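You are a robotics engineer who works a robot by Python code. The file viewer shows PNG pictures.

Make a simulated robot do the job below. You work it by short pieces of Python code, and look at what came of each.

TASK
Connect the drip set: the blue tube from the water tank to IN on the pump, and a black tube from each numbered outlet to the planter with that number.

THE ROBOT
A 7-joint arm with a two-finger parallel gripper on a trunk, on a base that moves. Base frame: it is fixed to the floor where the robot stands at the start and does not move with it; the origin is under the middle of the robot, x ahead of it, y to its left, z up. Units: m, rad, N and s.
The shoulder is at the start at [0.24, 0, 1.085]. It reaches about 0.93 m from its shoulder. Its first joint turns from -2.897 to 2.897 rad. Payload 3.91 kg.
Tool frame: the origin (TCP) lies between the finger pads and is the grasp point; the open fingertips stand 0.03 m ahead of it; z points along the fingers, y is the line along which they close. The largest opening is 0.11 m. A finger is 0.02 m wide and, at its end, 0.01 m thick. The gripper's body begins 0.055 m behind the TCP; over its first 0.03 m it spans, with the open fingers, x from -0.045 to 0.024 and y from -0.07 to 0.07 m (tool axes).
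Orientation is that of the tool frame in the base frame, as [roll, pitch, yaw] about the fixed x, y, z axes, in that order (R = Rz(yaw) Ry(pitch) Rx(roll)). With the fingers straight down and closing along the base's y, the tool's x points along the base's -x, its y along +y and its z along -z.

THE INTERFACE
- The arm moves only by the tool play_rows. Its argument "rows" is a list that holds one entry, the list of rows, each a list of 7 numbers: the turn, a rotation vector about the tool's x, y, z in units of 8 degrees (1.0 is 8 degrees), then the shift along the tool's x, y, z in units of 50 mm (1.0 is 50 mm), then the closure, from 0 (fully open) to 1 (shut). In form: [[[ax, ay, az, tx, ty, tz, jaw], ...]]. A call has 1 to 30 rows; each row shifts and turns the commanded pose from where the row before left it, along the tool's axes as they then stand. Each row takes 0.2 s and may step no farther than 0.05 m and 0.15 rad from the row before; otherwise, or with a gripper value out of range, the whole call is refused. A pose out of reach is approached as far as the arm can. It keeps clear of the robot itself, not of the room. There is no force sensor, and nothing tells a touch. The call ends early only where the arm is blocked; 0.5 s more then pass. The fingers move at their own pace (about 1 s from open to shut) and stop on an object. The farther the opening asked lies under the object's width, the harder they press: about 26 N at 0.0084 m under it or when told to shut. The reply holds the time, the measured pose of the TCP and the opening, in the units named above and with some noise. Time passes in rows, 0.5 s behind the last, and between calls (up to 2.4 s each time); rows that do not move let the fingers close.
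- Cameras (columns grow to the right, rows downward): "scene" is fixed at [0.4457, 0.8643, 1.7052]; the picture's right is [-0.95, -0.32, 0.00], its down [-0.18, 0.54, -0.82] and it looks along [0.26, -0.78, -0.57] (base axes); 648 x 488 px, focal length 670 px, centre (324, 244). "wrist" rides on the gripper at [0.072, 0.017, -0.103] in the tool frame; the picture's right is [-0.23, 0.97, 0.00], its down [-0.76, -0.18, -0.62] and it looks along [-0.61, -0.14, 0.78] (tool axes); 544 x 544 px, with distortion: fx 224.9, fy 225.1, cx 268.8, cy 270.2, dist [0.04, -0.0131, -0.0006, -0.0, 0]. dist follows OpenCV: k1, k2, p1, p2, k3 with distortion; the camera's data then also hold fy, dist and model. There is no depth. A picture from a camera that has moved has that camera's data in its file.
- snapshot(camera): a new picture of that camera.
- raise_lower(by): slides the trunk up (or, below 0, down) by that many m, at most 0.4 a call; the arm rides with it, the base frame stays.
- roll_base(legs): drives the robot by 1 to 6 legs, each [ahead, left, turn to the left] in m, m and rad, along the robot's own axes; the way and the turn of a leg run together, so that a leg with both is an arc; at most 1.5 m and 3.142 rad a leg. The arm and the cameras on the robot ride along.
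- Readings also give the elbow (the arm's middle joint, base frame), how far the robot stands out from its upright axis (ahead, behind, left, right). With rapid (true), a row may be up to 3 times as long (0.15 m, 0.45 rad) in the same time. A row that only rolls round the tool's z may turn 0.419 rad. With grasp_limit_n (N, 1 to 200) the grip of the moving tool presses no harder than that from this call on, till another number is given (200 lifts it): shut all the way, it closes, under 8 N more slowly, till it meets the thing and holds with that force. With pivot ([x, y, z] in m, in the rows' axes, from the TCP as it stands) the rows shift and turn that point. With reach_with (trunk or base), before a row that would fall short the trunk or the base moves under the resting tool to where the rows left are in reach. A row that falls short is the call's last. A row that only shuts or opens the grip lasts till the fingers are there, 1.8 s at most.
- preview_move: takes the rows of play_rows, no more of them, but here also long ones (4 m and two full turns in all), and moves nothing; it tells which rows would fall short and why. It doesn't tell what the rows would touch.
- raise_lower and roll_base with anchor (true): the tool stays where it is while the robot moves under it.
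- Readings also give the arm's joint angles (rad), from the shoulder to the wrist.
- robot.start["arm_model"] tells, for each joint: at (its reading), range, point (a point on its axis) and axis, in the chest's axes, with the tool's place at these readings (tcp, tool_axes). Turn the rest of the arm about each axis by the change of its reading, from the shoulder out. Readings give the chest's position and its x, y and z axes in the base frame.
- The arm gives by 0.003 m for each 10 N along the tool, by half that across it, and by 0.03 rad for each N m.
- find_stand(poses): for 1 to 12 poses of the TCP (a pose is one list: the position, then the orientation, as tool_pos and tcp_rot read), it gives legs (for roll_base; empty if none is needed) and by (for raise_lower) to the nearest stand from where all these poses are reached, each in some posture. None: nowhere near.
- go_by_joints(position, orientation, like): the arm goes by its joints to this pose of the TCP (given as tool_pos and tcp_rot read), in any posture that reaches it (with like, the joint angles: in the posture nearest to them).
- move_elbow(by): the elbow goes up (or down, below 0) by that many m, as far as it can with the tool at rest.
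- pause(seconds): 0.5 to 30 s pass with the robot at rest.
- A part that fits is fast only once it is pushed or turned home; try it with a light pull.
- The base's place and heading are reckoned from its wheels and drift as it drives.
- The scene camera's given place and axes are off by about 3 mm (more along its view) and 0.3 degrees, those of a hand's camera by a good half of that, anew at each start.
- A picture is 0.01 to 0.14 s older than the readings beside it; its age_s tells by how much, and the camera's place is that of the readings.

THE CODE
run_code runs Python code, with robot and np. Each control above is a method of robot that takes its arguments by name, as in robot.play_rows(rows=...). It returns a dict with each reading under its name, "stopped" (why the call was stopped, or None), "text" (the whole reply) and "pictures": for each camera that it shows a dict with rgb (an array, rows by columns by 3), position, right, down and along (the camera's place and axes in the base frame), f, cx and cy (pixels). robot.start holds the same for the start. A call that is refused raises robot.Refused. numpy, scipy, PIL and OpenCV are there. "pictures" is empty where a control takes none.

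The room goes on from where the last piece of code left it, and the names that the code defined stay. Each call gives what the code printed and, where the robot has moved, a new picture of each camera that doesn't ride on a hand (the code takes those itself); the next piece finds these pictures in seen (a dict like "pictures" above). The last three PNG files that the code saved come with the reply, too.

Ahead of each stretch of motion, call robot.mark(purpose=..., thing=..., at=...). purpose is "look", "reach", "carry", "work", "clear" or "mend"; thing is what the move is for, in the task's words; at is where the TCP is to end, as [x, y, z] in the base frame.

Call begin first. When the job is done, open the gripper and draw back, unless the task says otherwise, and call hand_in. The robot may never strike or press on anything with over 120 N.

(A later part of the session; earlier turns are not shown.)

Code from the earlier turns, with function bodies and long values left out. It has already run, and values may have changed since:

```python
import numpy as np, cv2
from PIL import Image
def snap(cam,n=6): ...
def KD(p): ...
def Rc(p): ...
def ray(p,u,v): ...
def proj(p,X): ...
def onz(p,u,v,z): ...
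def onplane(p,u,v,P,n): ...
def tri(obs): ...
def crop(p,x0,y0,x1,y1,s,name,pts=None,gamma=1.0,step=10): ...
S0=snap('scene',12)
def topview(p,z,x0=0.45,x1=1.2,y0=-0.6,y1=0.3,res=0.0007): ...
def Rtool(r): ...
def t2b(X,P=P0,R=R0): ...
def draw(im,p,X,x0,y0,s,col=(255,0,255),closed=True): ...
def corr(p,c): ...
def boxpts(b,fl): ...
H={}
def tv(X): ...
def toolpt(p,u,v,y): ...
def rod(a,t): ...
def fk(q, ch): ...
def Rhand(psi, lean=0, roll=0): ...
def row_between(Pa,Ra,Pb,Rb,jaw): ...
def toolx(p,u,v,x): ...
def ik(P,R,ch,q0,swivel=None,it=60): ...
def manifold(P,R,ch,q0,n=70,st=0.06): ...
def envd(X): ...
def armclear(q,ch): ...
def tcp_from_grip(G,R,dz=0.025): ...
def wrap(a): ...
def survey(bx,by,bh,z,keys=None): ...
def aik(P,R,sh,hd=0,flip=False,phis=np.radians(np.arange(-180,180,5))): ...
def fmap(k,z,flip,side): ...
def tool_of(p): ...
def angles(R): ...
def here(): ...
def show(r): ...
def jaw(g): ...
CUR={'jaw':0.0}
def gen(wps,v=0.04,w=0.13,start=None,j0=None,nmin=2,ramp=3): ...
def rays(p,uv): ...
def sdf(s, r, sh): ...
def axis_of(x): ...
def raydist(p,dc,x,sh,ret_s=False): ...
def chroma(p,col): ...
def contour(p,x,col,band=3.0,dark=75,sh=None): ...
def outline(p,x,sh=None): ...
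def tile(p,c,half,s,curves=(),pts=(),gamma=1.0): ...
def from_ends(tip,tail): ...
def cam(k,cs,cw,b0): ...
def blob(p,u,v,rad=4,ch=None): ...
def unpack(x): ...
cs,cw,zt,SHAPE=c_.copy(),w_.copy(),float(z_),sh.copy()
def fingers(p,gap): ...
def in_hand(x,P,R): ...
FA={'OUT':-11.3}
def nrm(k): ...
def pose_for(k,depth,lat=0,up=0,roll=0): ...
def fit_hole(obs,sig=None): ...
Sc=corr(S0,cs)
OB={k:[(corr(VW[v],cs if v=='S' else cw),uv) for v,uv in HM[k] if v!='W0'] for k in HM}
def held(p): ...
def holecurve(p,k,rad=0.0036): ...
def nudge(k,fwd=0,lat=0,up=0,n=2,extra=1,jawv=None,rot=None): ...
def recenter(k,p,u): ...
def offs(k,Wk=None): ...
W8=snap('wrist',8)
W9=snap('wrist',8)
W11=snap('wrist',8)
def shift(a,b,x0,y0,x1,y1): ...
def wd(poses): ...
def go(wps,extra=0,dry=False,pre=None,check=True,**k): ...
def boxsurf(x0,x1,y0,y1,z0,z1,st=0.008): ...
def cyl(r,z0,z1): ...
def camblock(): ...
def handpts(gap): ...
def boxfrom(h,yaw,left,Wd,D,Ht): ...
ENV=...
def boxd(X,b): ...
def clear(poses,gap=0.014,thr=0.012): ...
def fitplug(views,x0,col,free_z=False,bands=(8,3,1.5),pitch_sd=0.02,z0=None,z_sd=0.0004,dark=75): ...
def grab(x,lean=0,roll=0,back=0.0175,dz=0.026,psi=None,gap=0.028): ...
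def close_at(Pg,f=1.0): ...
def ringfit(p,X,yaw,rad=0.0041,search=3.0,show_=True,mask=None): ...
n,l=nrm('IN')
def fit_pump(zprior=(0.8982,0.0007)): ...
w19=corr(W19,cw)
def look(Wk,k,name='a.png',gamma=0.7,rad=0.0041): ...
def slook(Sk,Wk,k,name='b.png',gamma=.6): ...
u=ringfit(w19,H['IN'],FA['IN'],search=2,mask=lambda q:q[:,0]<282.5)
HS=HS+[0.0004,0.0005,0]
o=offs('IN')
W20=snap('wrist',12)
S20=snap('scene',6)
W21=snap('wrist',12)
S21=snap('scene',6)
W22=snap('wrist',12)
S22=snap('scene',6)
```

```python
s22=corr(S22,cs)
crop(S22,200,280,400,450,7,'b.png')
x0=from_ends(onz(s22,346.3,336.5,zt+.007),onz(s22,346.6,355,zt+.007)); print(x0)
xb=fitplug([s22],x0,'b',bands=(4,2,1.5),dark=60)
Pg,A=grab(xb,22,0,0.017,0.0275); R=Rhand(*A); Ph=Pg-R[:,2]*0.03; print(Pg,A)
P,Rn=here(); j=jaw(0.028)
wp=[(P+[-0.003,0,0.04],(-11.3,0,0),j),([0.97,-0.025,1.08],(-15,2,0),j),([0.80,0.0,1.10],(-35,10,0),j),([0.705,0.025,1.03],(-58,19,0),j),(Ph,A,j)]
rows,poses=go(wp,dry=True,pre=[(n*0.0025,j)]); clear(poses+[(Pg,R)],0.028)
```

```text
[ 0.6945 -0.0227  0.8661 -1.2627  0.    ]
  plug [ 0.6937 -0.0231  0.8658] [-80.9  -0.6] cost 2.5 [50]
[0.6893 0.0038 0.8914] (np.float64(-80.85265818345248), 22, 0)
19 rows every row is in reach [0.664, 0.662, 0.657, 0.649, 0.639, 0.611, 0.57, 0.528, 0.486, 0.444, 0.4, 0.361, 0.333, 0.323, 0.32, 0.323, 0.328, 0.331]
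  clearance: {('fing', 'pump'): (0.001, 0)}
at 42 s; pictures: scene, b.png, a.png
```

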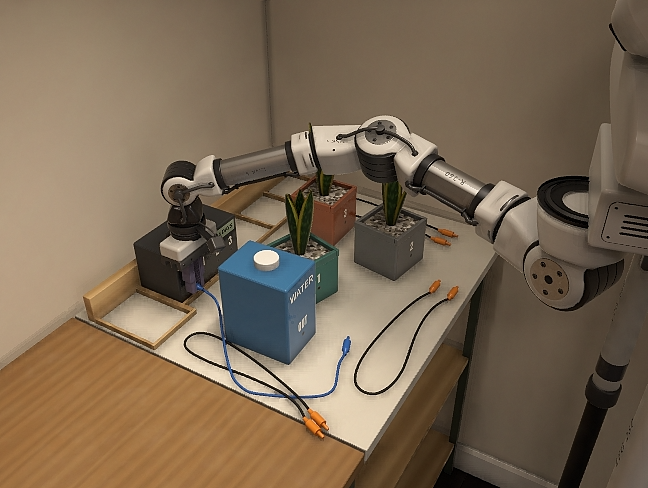

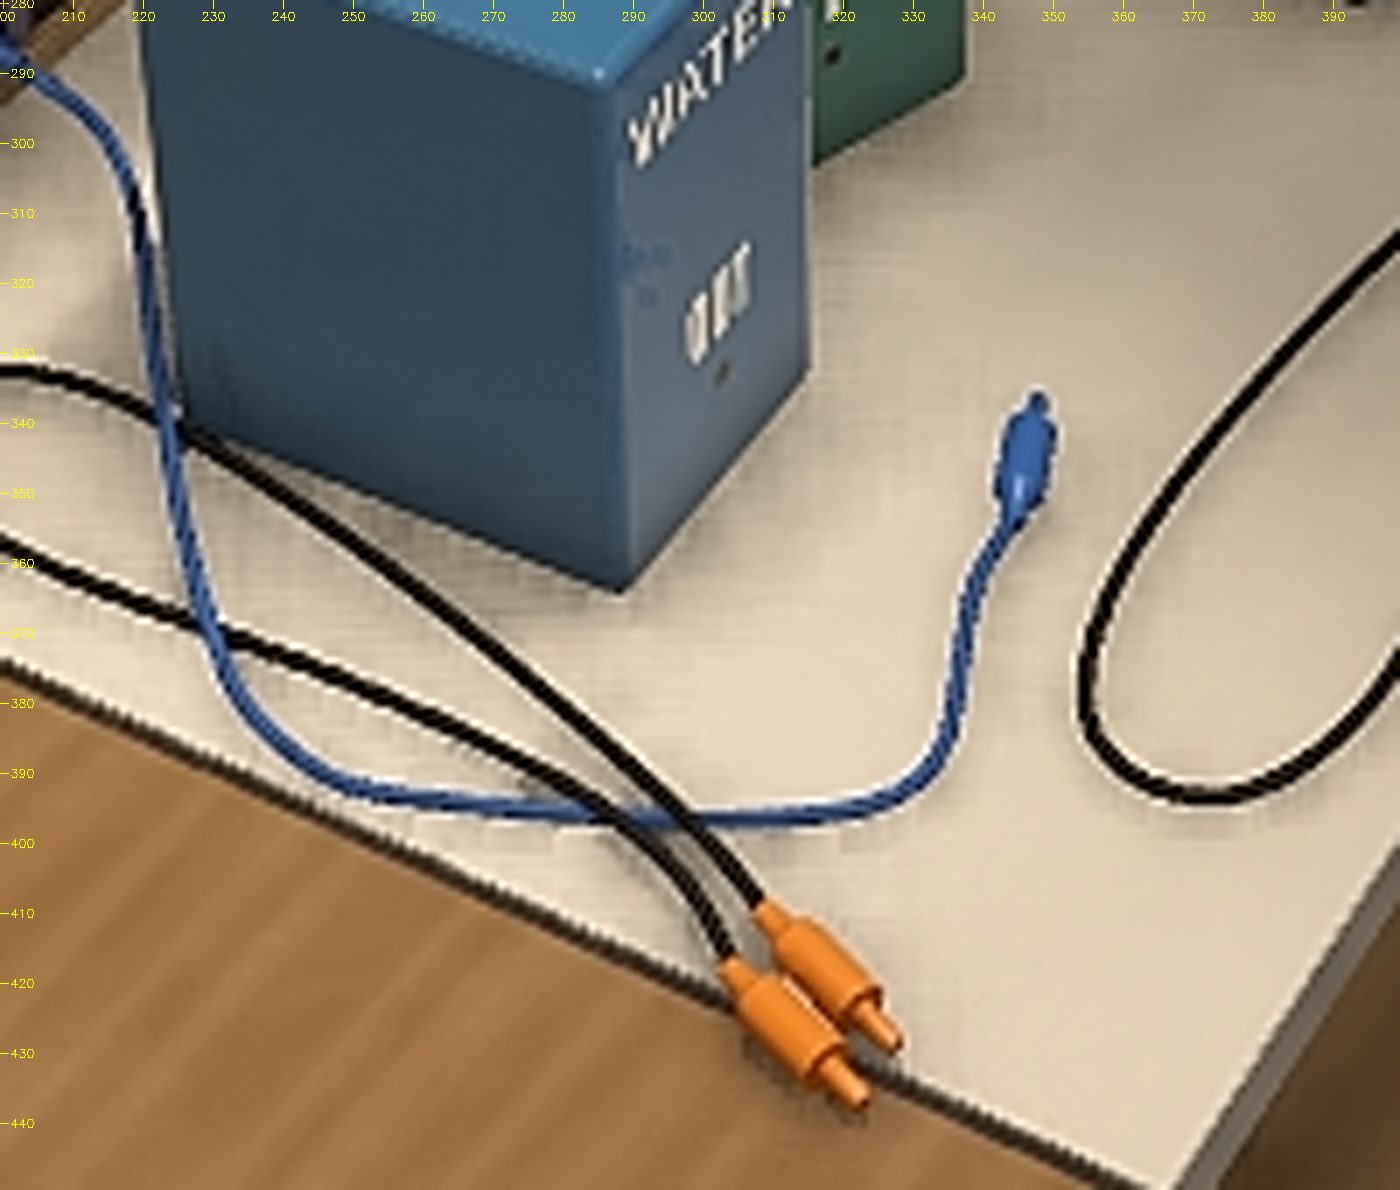

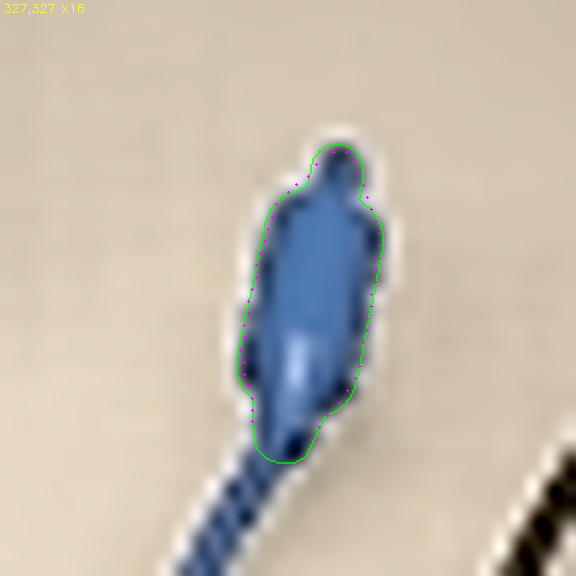

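```python
def release(k,relief=0.0025,gap=0.028):
    P,R=here(); n,l=nrm(k); j=jaw(gap)
    r=robot.play_rows(rows=[[[0,0,0,*map(float,R.T@n*relief/0.05),1.0],[0,0,0,0,0,0,j]]]); CUR['jaw']=j; show(r); return r
robot.mark(purpose='clear',thing='blue tube',at=[float(i) for i in P+[0,0,0.04]])
release('IN')
W23=snap('wrist',8); look(W23,'IN')
P,Rn=here(); wp[0]=(P+[-0.003,0,0.04],(-11.3,0,0),j)
robot.mark(purpose='reach',thing='blue tube',at=[float(i) for i in Pg])
r=go(wp)
W24=snap('wrist',8); S24=snap('scene',6)
Image.fromarray(np.hstack([tile(W23,(274,258),50,6,gamma=.6),tile(S24,(200,288),30,10,gamma=.6)])).save('b.png')
xb=fitplug([corr(W24,cw)],xb,'b')
```

```text
t 43.3 stop None | P [ 1.0132 -0.0464  0.9236] ang [-11.22  -0.01   0.07] read [1.0128, -0.0457, 0.9245] gap 0.0276 
  q [0.571, 1.745, -1.986, 1.007, -1.187, 1.328, -2.595] elbow [0.6729, -0.1352, 1.2028] chest [0.2545, 0.0306, 1.1551]
tip depth,lat,up mm [14.51 -0.62 -0.85] yaw,pitch [ 0.23 -0.01]
t 47.3 stop None | P [0.6867 0.0181 0.9196] ang [-81.07  22.05  -0.22] read [0.6866, 0.0185, 0.9195] gap 0.0276 
  q [0.932, 1.838, -1.838, 2.384, -1.686, 1.564, -0.288] elbow [0.5885, -0.2299, 1.2405] chest [0.2539, 0.0297, 1.157]
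  n 18 err mm [-0.8123  3.1955  0.3679] deg [-0.0818  0.2102 -0.2126]
  plug [ 0.694  -0.0227  0.8654] [-82.2  -1.6] cost 8.8 [85]
at 47 s; pictures: scene, b.png, a.png
```

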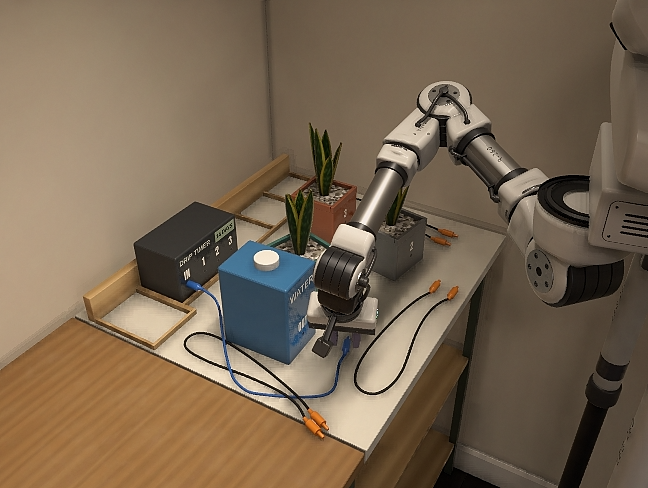

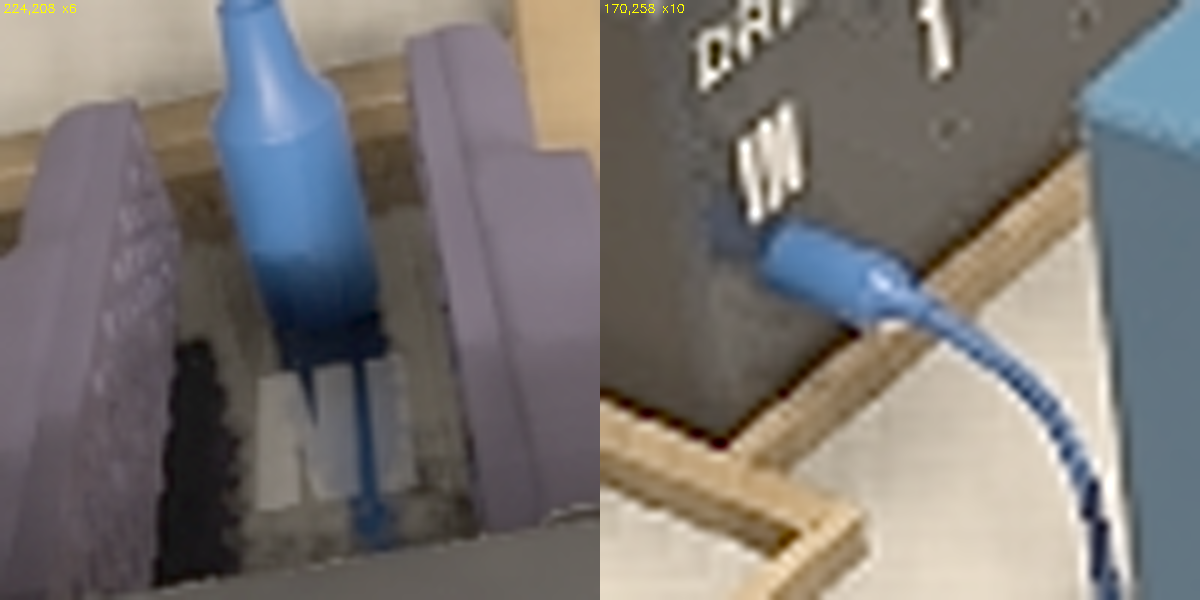

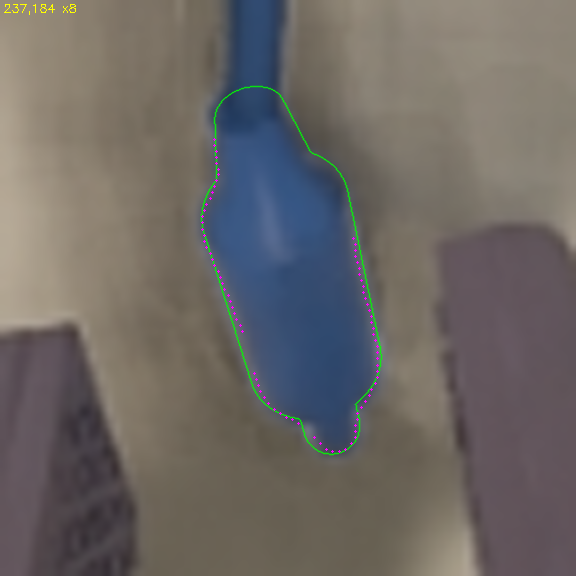

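```python
Pg,A=grab(xb,22,0,0.017,0.0275)
r=go([(Pg+[0,0,-0.0005],A,CUR['jaw'])],v=0.015,ramp=2)
W25=snap('wrist',4); xb2=fitplug([corr(W25,cw)],xb,'b',bands=(3,1.5))
e=here()[0]-Pg; print(e)
if np.abs(e).max()<0.004:
    r=close_at(Pg,0.8); W26=snap('wrist',8)
    xh=np.r_[(xb[:2]+xb2[:2])/2,zt+0.0068,xb[3],0]; P,R=tool_of(W26); HS,HA=in_hand(xh,P,R); print(HS,HA)
    HS[1]=0.0007; HA[1]=0
    p=corr(W26,cw); Image.fromarray(np.hstack([tile(p,(272,245),42,9,gamma=.7),tile(p,(272,245),42,9,[outline(p,held(W26))],gamma=.7)])).save('b.png')
```

```text
t 48.5 stop None | P [0.6911 0.0029 0.8915] ang [-82.03  22.     0.3 ] read [0.6916, 0.0043, 0.8917] gap 0.0279 
  q [0.946, 1.805, -1.92, 2.361, -1.773, 1.527, -0.29] elbow [0.5842, -0.2355, 1.2284] chest [0.2538, 0.0298, 1.1571]
  n 4 err mm [ 0.8749 -1.4447  0.6225] deg [ 0.0406 -0.3018  0.141 ]
  plug [ 0.6942 -0.0238  0.8655] [-79.4  -0.9] cost 10.3 [28]
[ 0.0009 -0.0014  0.0001]
t 49.5 stop None | P [0.6909 0.0057 0.8912] ang [-82.13  21.97   0.26] read [0.6908, 0.0046, 0.8925] gap 0.0127 
  q [0.942, 1.803, -1.92, 2.363, -1.772, 1.527, -0.284] elbow [0.5917, -0.234, 1.227] chest [0.2538, 0.0297, 1.157]
  err [ 0.6293  1.2861 -0.1157]
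[-0.0174 -0.0009  0.0344] [-0.9274 -0.0007  0.3742]
at 50 s; pictures: scene, a.png, b.png
```

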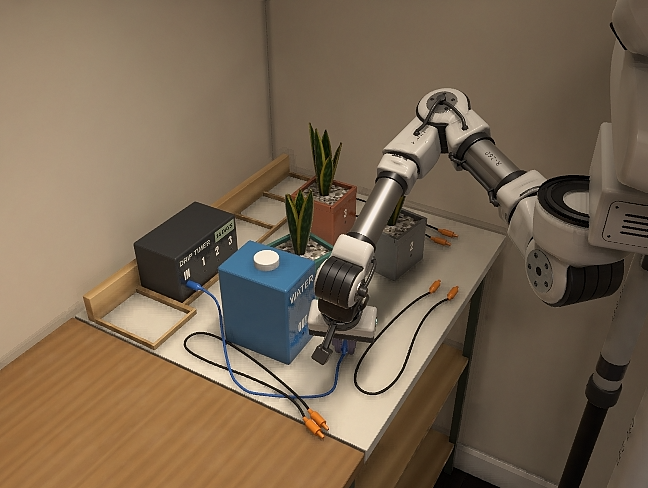

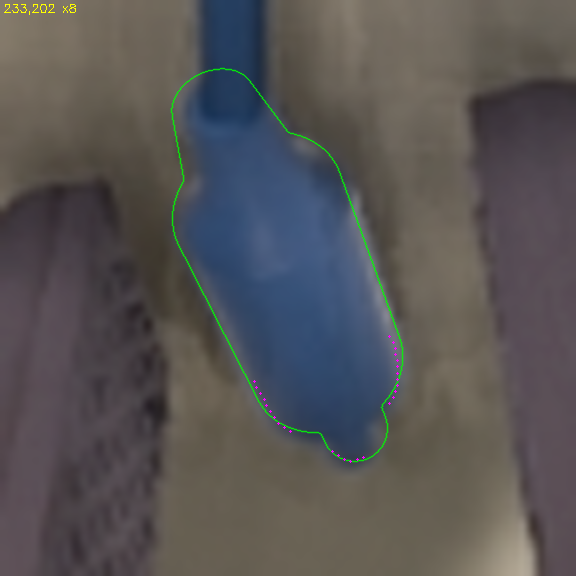

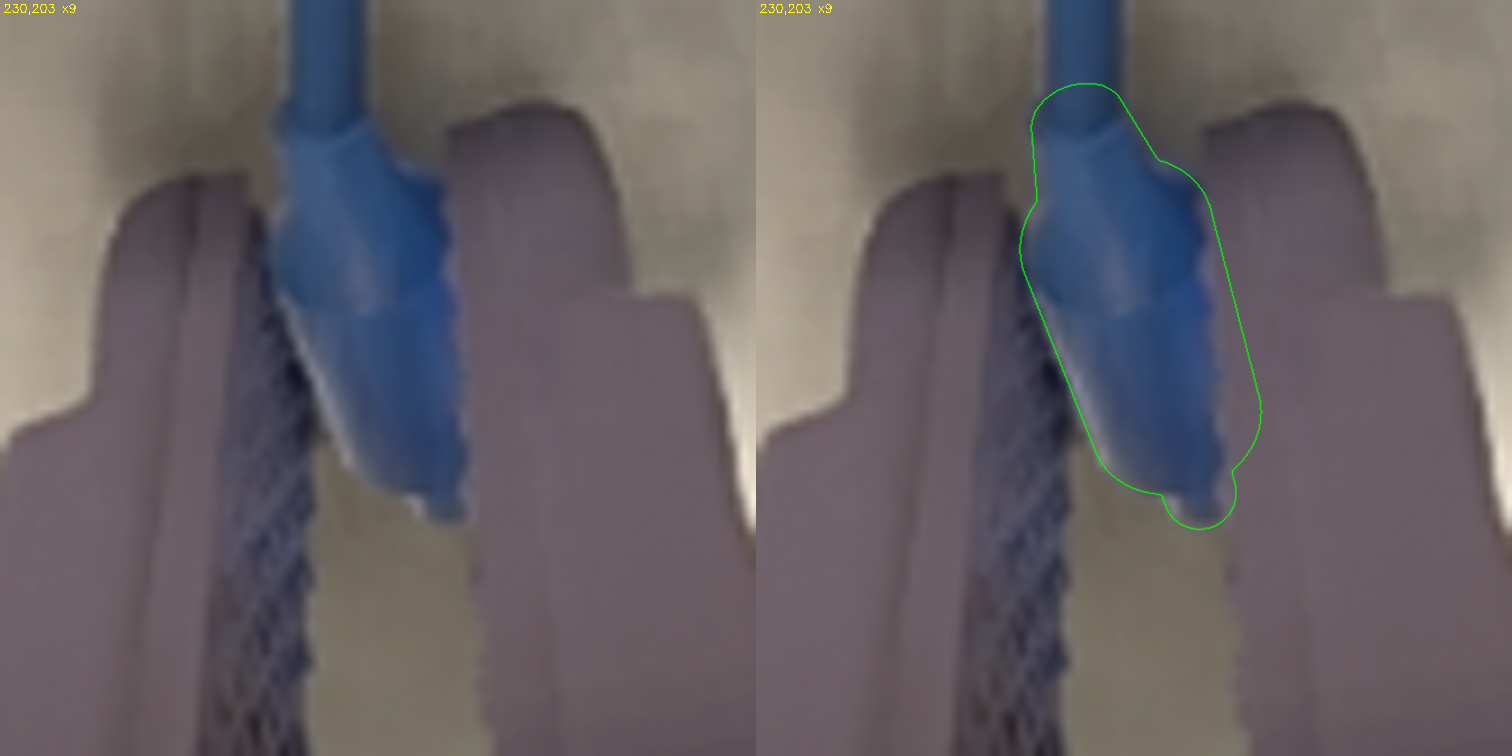

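```python
HS=HS-HA*0.0006
Pp,Ap=pose_for('OUT',-0.008,lat=0.002); P,R=here()
wp=[(P+[0.002,0.003,0.018],(-74,22,0),1),([0.704,0.02,0.926],(-38,22,0),1),(Pp,Ap,1)]
rows,poses=go(wp,dry=True); clear(poses+[(pose_for('OUT',0.0135)[0],Rhand(*Ap))])
robot.mark(purpose='carry',thing='blue tube',at=[float(i) for i in Pp])
r=go(wp,extra=1)
W27=snap('wrist',8); S27=snap('scene',6); look(W27,'OUT'); slook(S27,W27,'OUT')
```

```text
13 rows every row is in reach [0.336, 0.331, 0.324, 0.316, 0.309, 0.303, 0.298, 0.294, 0.291, 0.289, 0.29, 0.29, 0.29]
  clearance: {('box', 'tank'): (0.0109, 13), ('fing', 'tank'): (0.0101, 13)}
t 52.4 stop None | P [0.7164 0.0269 0.9255] ang [-9.65 21.65  0.14] read [0.7151, 0.0276, 0.9246] gap 0.0127 
  q [1.154, 1.878, -1.829, 2.508, -1.998, 1.169, -1.494] elbow [0.5249, -0.2717, 1.2545] chest [0.2538, 0.0294, 1.1533]
  n 14 err mm [ 0.0762 -0.5197  1.5717] deg [0.194  0.2901 0.0525]
tip depth,lat,up mm [-7.98  1.6   1.34] yaw,pitch [ 0.05 -0.32]
at 52 s; pictures: scene, a.png, b.png
```

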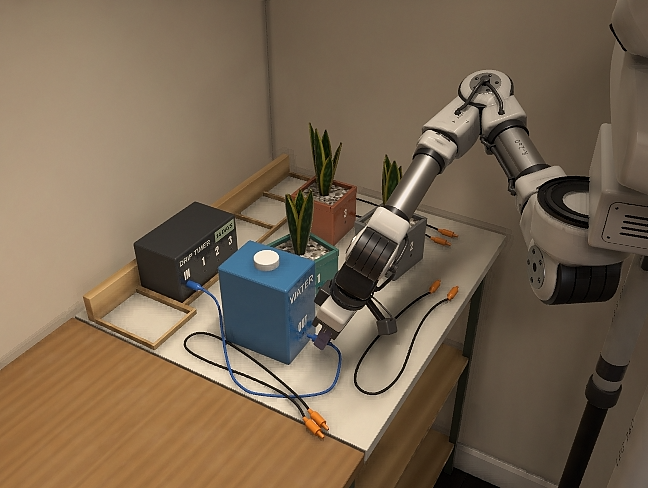

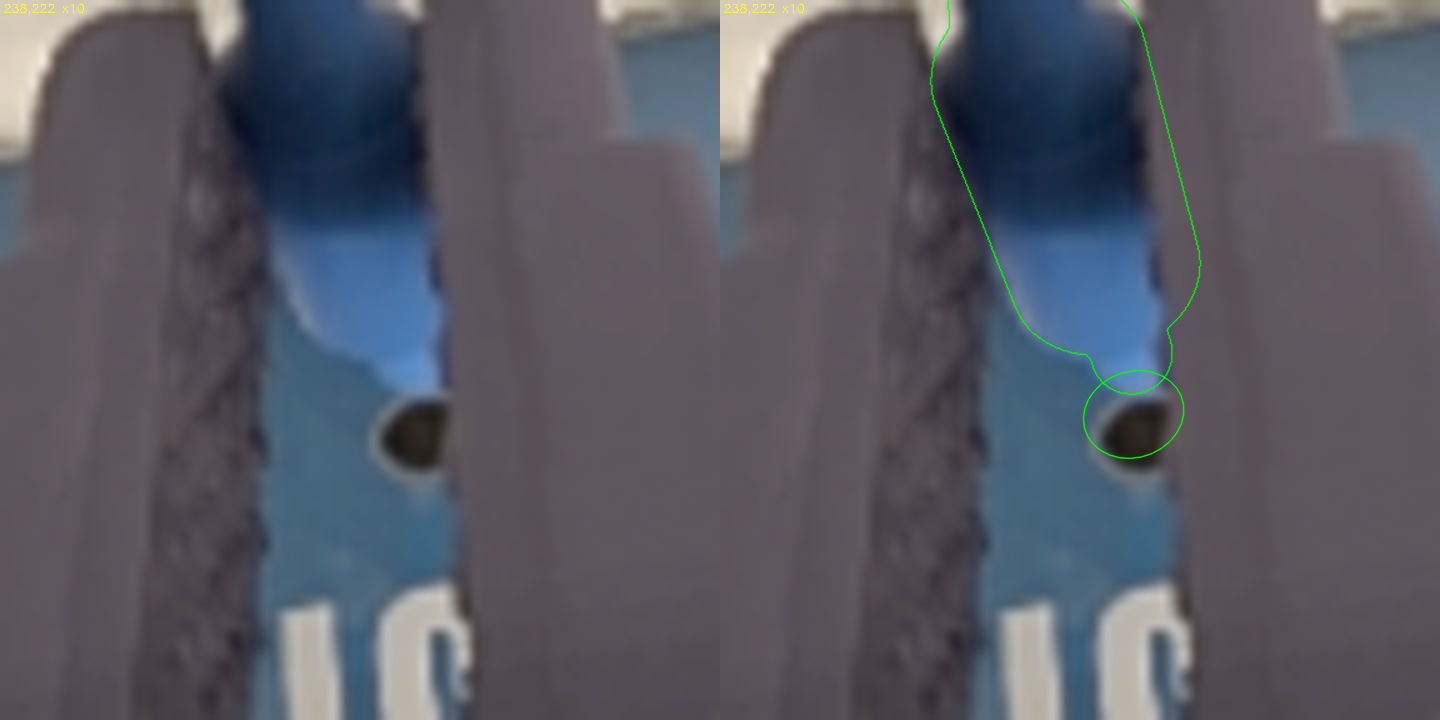

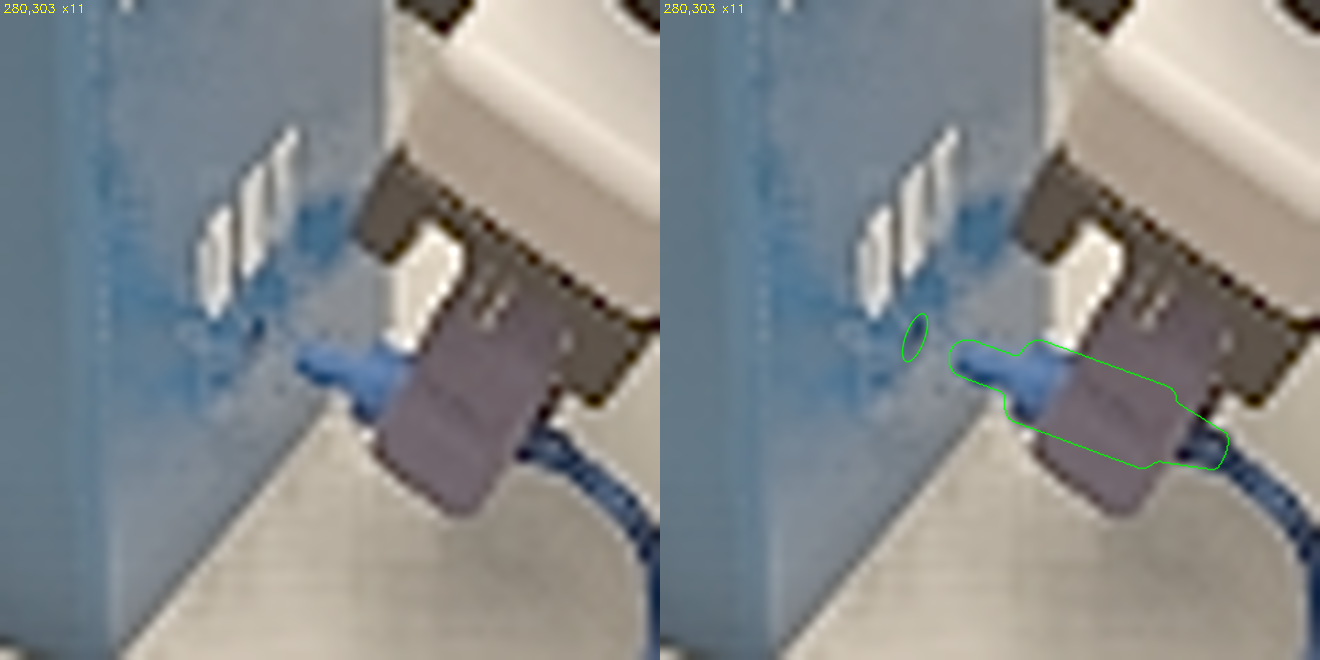

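```python
def update_hole(k,Wk,search=3,xmax=282.3,ymin=None):
    p=corr(Wk,cw); tipv=proj(p,held(Wk)[:3]+axis_of(held(Wk))*0.0135)[0]
    u=ringfit(p,H[k],FA[k],search=search,mask=lambda q:(q[:,0]<xmax)&((q[:,1]>tipv[1]+2)|(q[:,0]<tipv[0]-4.5))); recenter(k,p,u); return u
update_hole('OUT',W27); o=offs('OUT'); print(o*1000)
robot.mark(purpose='work',thing='blue tube',at=[float(i) for i in pose_for('OUT',0.013)[0]])
r=nudge('OUT',-0.003-o[0],-o[1],-o[2])
W28=snap('wrist',8); look(W28,'OUT')
```

```text
ring [279.343  265.2056] shift [0.5 2.3] score 25.0
[-8.9716  1.5356 -0.2678]
t 53.3 stop None | P [0.7217 0.0234 0.9249] ang [-9.73 21.61  0.1 ] read [0.7228, 0.0248, 0.9243] gap 0.0127 
  q [1.155, 1.878, -1.829, 2.491, -1.993, 1.161, -1.51] elbow [0.5261, -0.2738, 1.2536] chest [0.2538, 0.0293, 1.1533]
  asked [ 5.97 -1.54  0.27] moved [ 5.82 -2.65 -0.57] rot [-0.03  0.05 -0.09]
tip depth,lat,up mm [-3.17 -1.19 -0.87] yaw,pitch [-0.03 -0.36]
at 53 s; pictures: scene, a.png
```

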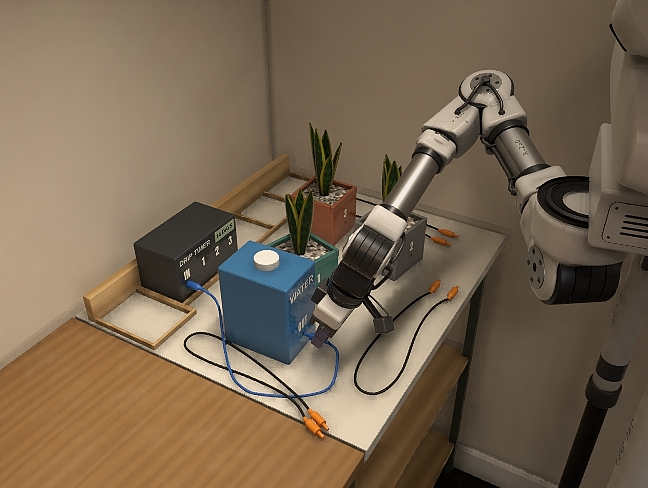

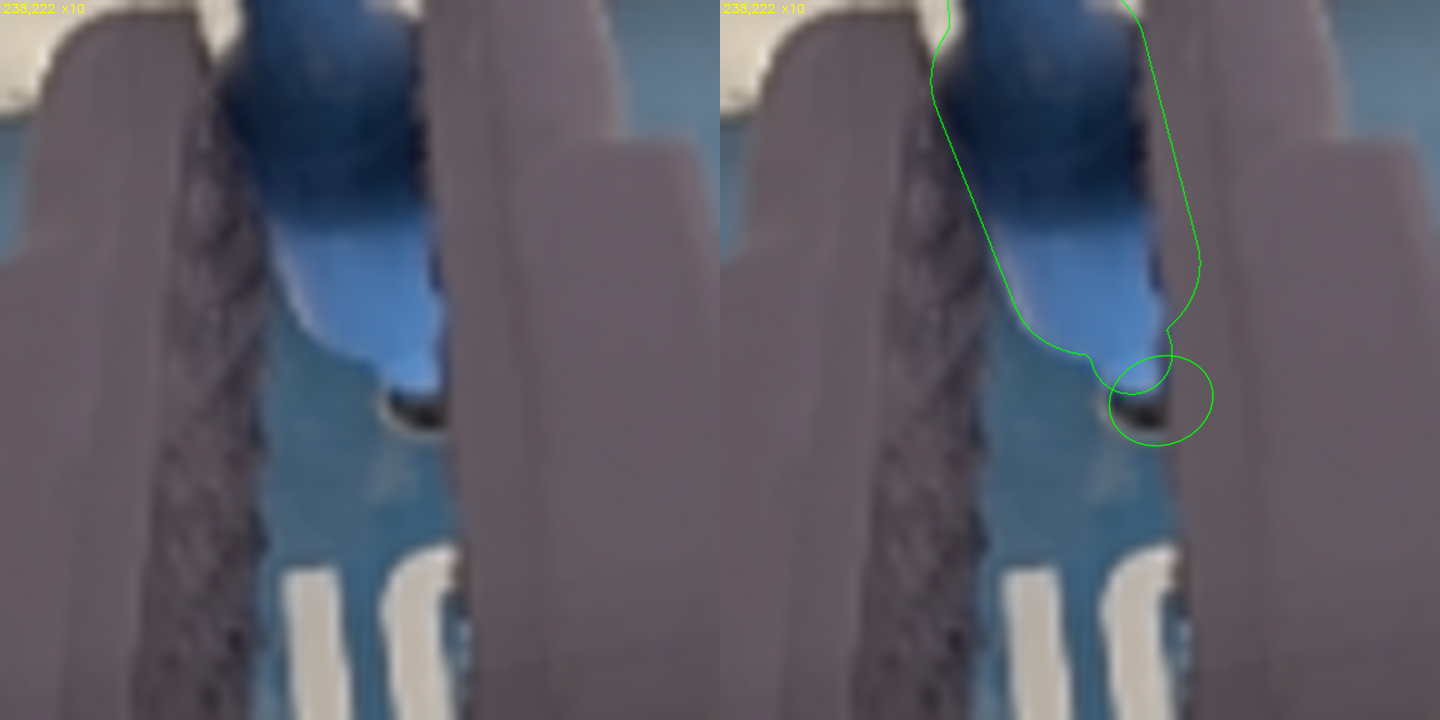

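```python
update_hole('OUT',W28); o=offs('OUT'); print(o*1000)
r=nudge('OUT',0.0133+0.0045-o[0],-o[1]*0.8,-o[2]*0.8,n=6,extra=1)
W29=snap('wrist',8); S29=snap('scene',6); look(W29,'OUT'); slook(S29,W29,'OUT')
print('tank cap',shift(S0,S29,245,240,290,278))
```

```text
ring [280.693  261.2256] shift [-0.9 -0.3] score 25.0
[-2.937  -0.5432 -0.5977]
t 54.7 stop None | P [0.7394 0.0229 0.9244] ang [-9.78 21.52 -0.15] read [0.7394, 0.0228, 0.9249] gap 0.0127 
  q [1.134, 1.878, -1.831, 2.436, -1.972, 1.152, -1.546] elbow [0.5312, -0.2696, 1.2545] chest [0.2535, 0.0294, 1.1533]
  asked [20.74  0.43  0.48] moved [17.54  2.52 -0.48] rot [-0.24  0.13 -0.05]
tip depth,lat,up mm [14.57  1.83 -1.14] yaw,pitch [-0.08 -0.45]
tank cap (array([-2.74, -0.64], dtype=float32), 0.972)
at 55 s; pictures: scene, a.png, b.png
```

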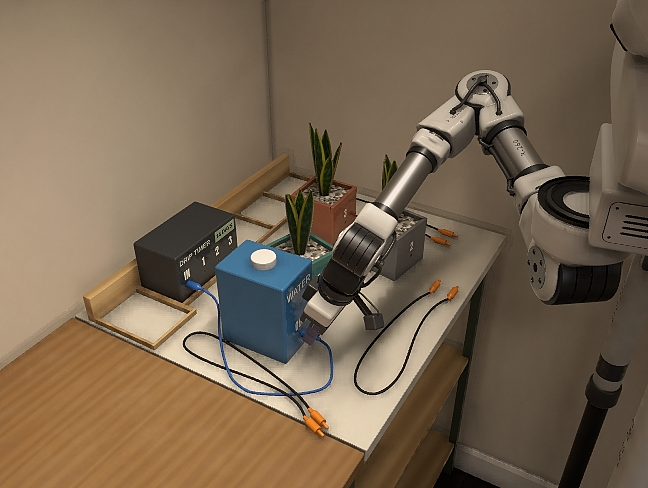

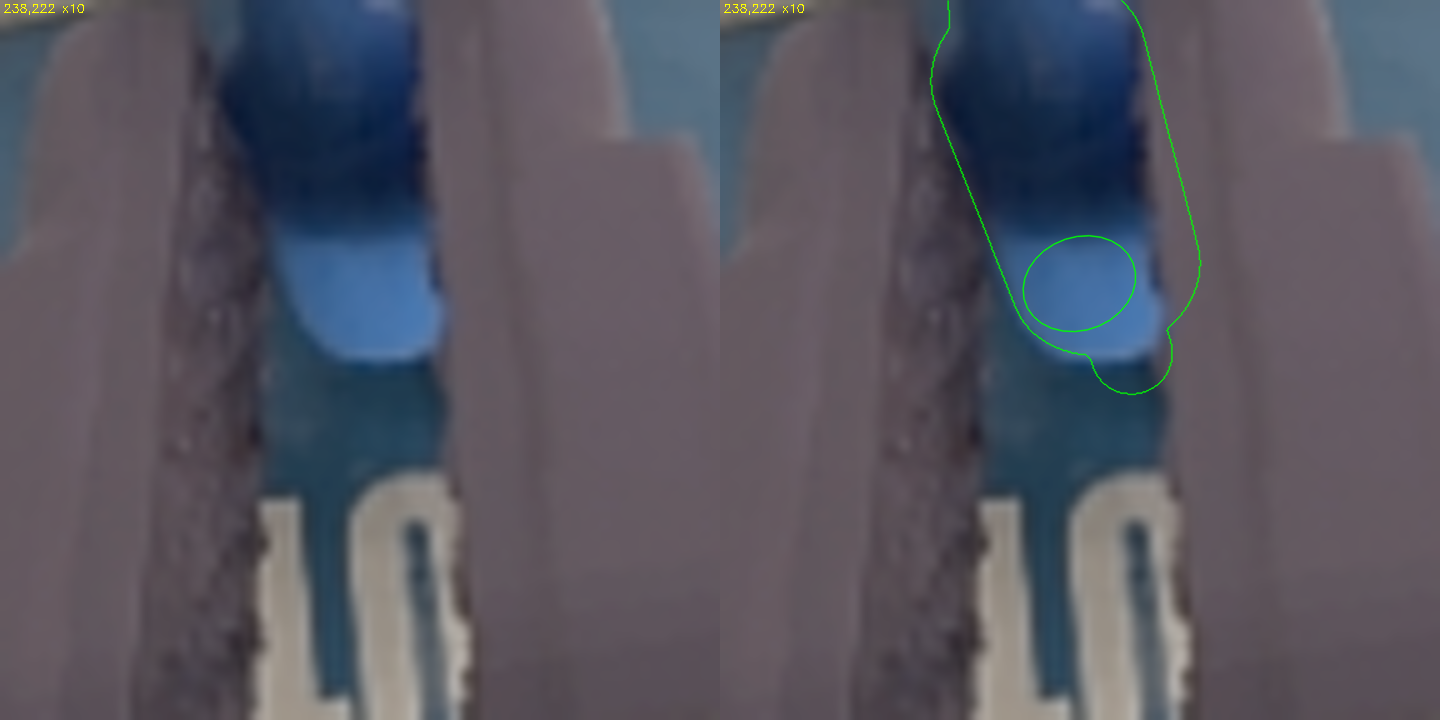

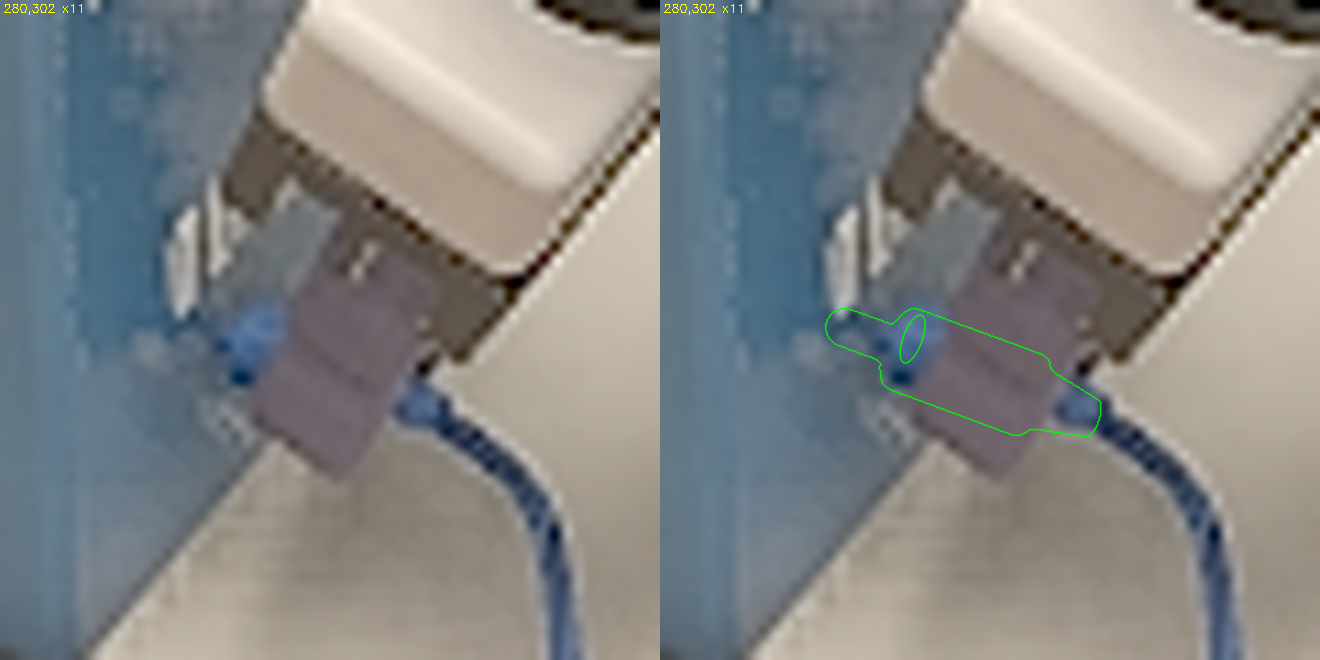

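```python
for nme,b in {'cap':(250,243,284,274),'rear-left top':(212,260,232,276),'front-left top':(276,282,292,298),'rear-right top':(240,234,258,248),'front-left bot':(278,355,296,368)}.items():
    d=shift(S27,S29,*b); u,v=(b[0]+b[2])/2,(b[1]+b[3])/2; z=1.026 if 'bot' not in nme else zt
    if d!='fail': print(nme,d,(onz(Sc,u+d[0][0],v+d[0][1],z)-onz(Sc,u,v,z))*1000)
ts=[tile(w,(274,262),40,6,gamma=.7) for w in (W8,W9,W11,W28,W29)]
Image.fromarray(np.hstack(ts)).save('a.png')
Image.fromarray(np.hstack([tile(S29,(303,333),14,24,gamma=.7),tile(S24,(192,285),14,24,gamma=.7)])).save('b.png')
```

```text
cap (array([-2.86, -0.84], dtype=float32), 0.985) [ 5.7032 -0.6963  0.    ]
rear-left top (array([-2.69, -1.  ], dtype=float32), 0.949) [ 5.6205 -1.1105  0.    ]
front-left top (array([-3.49, -0.83], dtype=float32), 0.855) [ 6.2183 -0.1721  0.    ]
rear-right top (array([-3.01, -0.43], dtype=float32), 0.754) [5.7261 0.5146 0.    ]
front-left bot (array([-2.86, -0.95], dtype=float32), 0.989) [ 5.709  -0.5725  0.    ]
at 55 s; pictures: b.png
```

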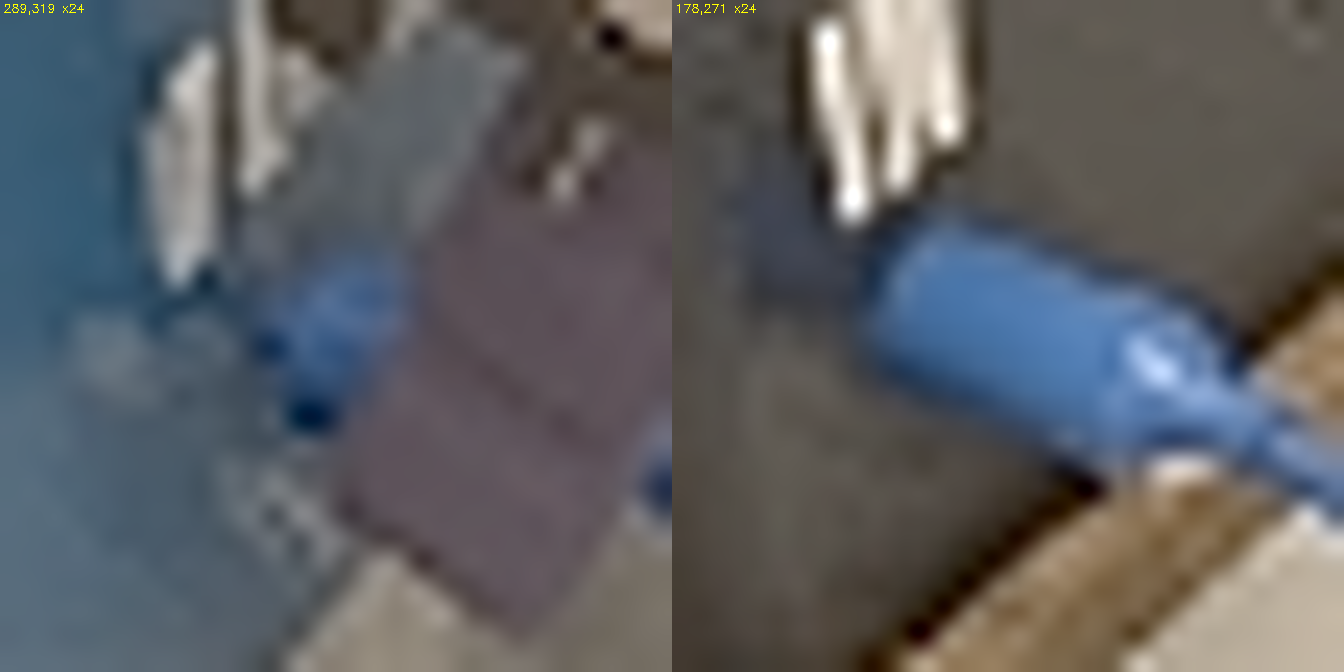

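```python
H['OUT']=H['OUT']+np.array([0.0057,-0.0006,0]); ENV['tank'][:2]+=[0.0057,-0.0006]; STK=S29
P,R=here(); n,l=nrm('OUT')
def rows_from(ds,R,j=1.0): return [[0,0,0,*map(float,R.T@np.array(d)/0.05),j] for d in ds]
dn=np.array([0,0,-1.])
r=robot.play_rows(rows=[rows_from([dn*0.002,dn*0.002,n*0.0015,n*0.0015,n*0.0015,n*0],R)]); show(r); e=here()[0]-P; print('moved',np.round([e@n*1e3,e@l*1e3,e[2]*1e3],2))
W30=snap('wrist',8); S30=snap('scene',6); look(W30,'OUT')
print('tank',shift(S29,S30,250,243,284,274),'label',shift(W29,W30,264,264,283,295))
Image.fromarray(np.hstack([tile(S29,(303,333),20,16,gamma=.7),tile(S30,(303,333),20,16,gamma=.7)])).save('b.png')
```

```text
t 56.0 stop None | P [0.7439 0.0207 0.923 ] ang [-9.67 21.93 -0.12] read [0.7431, 0.021, 0.9219] gap 0.0127 
  q [1.129, 1.873, -1.84, 2.426, -1.984, 1.147, -1.55] elbow [0.5326, -0.2663, 1.2541] chest [0.2539, 0.03, 1.1557]
moved [ 4.75 -1.37 -1.47]
tip depth,lat,up mm [13.78  0.19 -2.32] yaw,pitch [ 0.03 -0.05]
tank (array([-2.06, -0.57], dtype=float32), 0.99) label (array([0.12, 2.26], dtype=float32), 0.961)
at 56 s; pictures: scene, a.png, b.png
```

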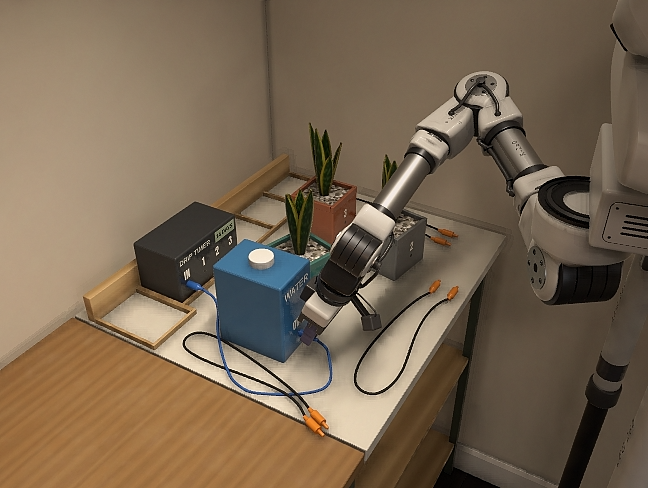

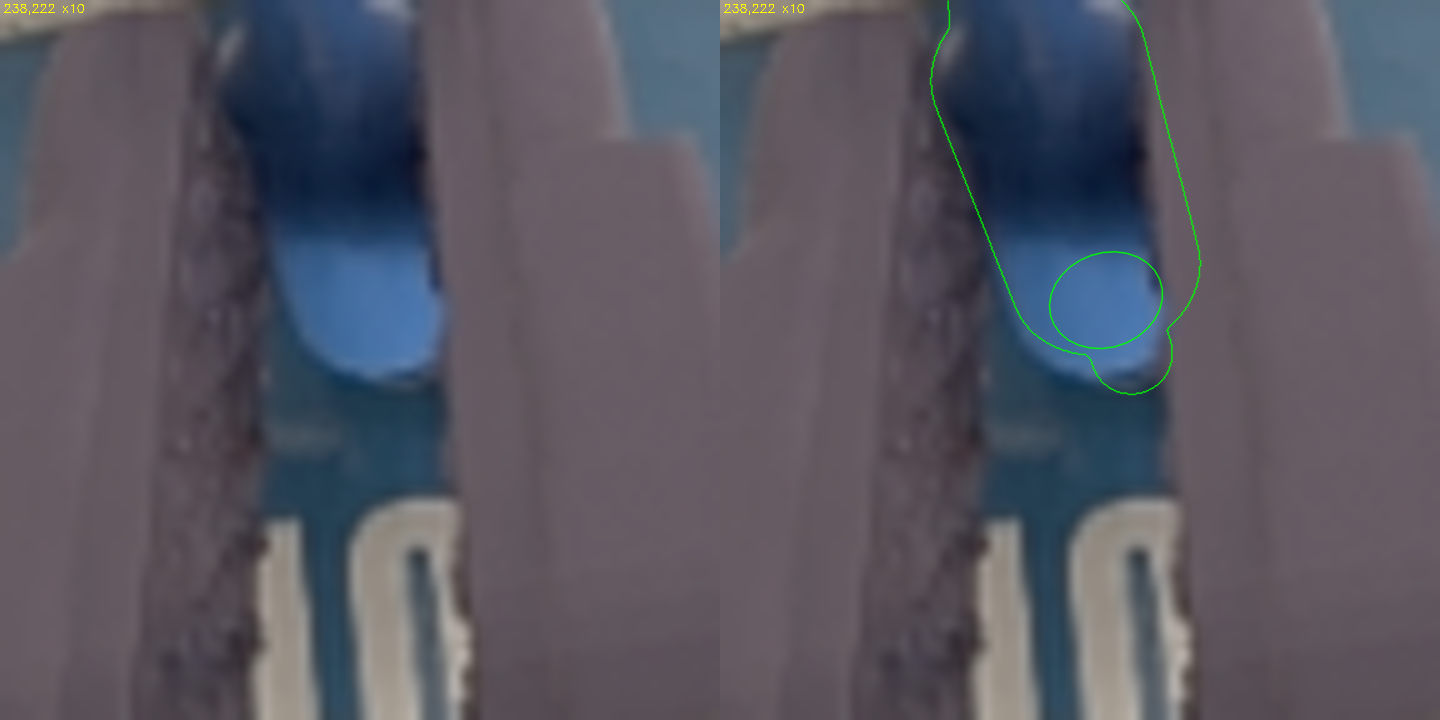

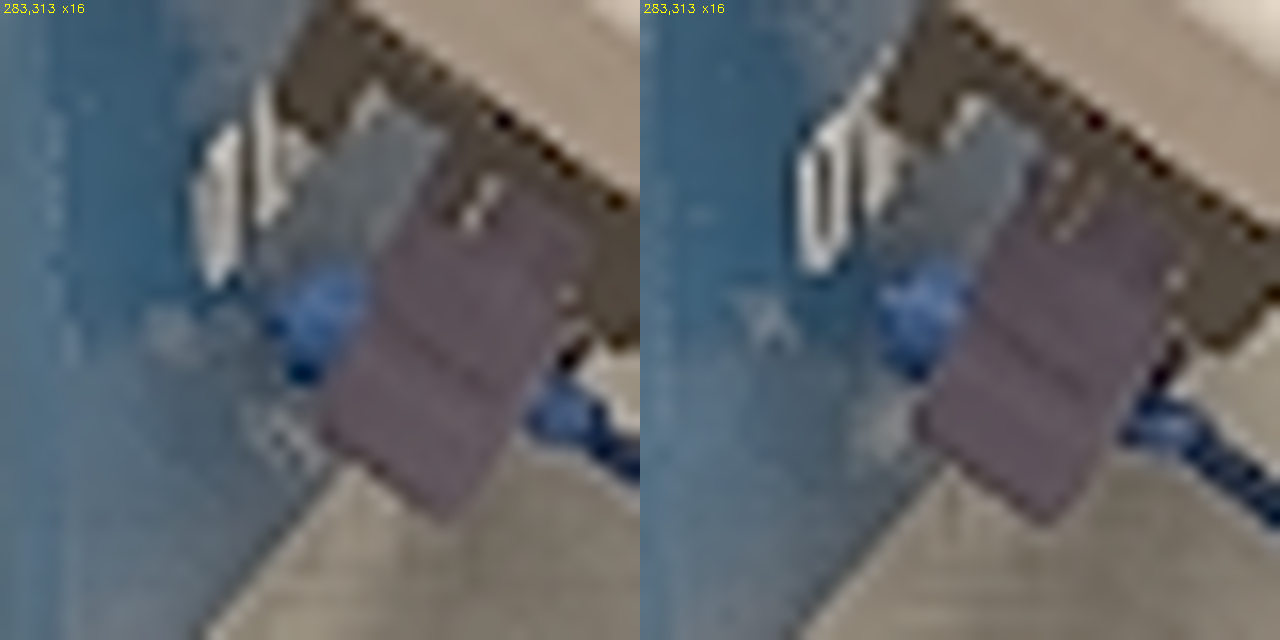

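```python
H['OUT']=H['OUT']+np.array([0.0041,-0.0005,0]); ENV['tank'][:2]+=[0.0041,-0.0005]
P,R=here()
robot.mark(purpose='mend',thing='blue tube',at=[float(i) for i in P-n*0.006])
r=robot.play_rows(rows=[rows_from([-dn*0.003-n*0.002,-dn*0.003-n*0.002,n*0],R)]); show(r); e=here()[0]-P; print('moved',np.round([e@n*1e3,e@l*1e3,e[2]*1e3],2))
W31=snap('wrist',8); S31=snap('scene',6); look(W31,'OUT'); slook(S31,W31,'OUT')
print('tank',shift(S30,S31,248,243,282,274))
```

```text
t 56.9 stop None | P [0.744  0.0214 0.924 ] ang [-9.82 21.3   0.04] read [0.7444, 0.0223, 0.9238] gap 0.0127 
  q [1.134, 1.868, -1.826, 2.424, -1.963, 1.157, -1.562] elbow [0.533, -0.2707, 1.2516] chest [0.2551, 0.0307, 1.1543]
moved [-0.02  0.68  0.99]
tip depth,lat,up mm [ 9.36  0.63 -1.77] yaw,pitch [-0.12 -0.67]
tank (array([0.01, 0.  ], dtype=float32), 1.0)
at 57 s; pictures: scene, a.png, b.png
```

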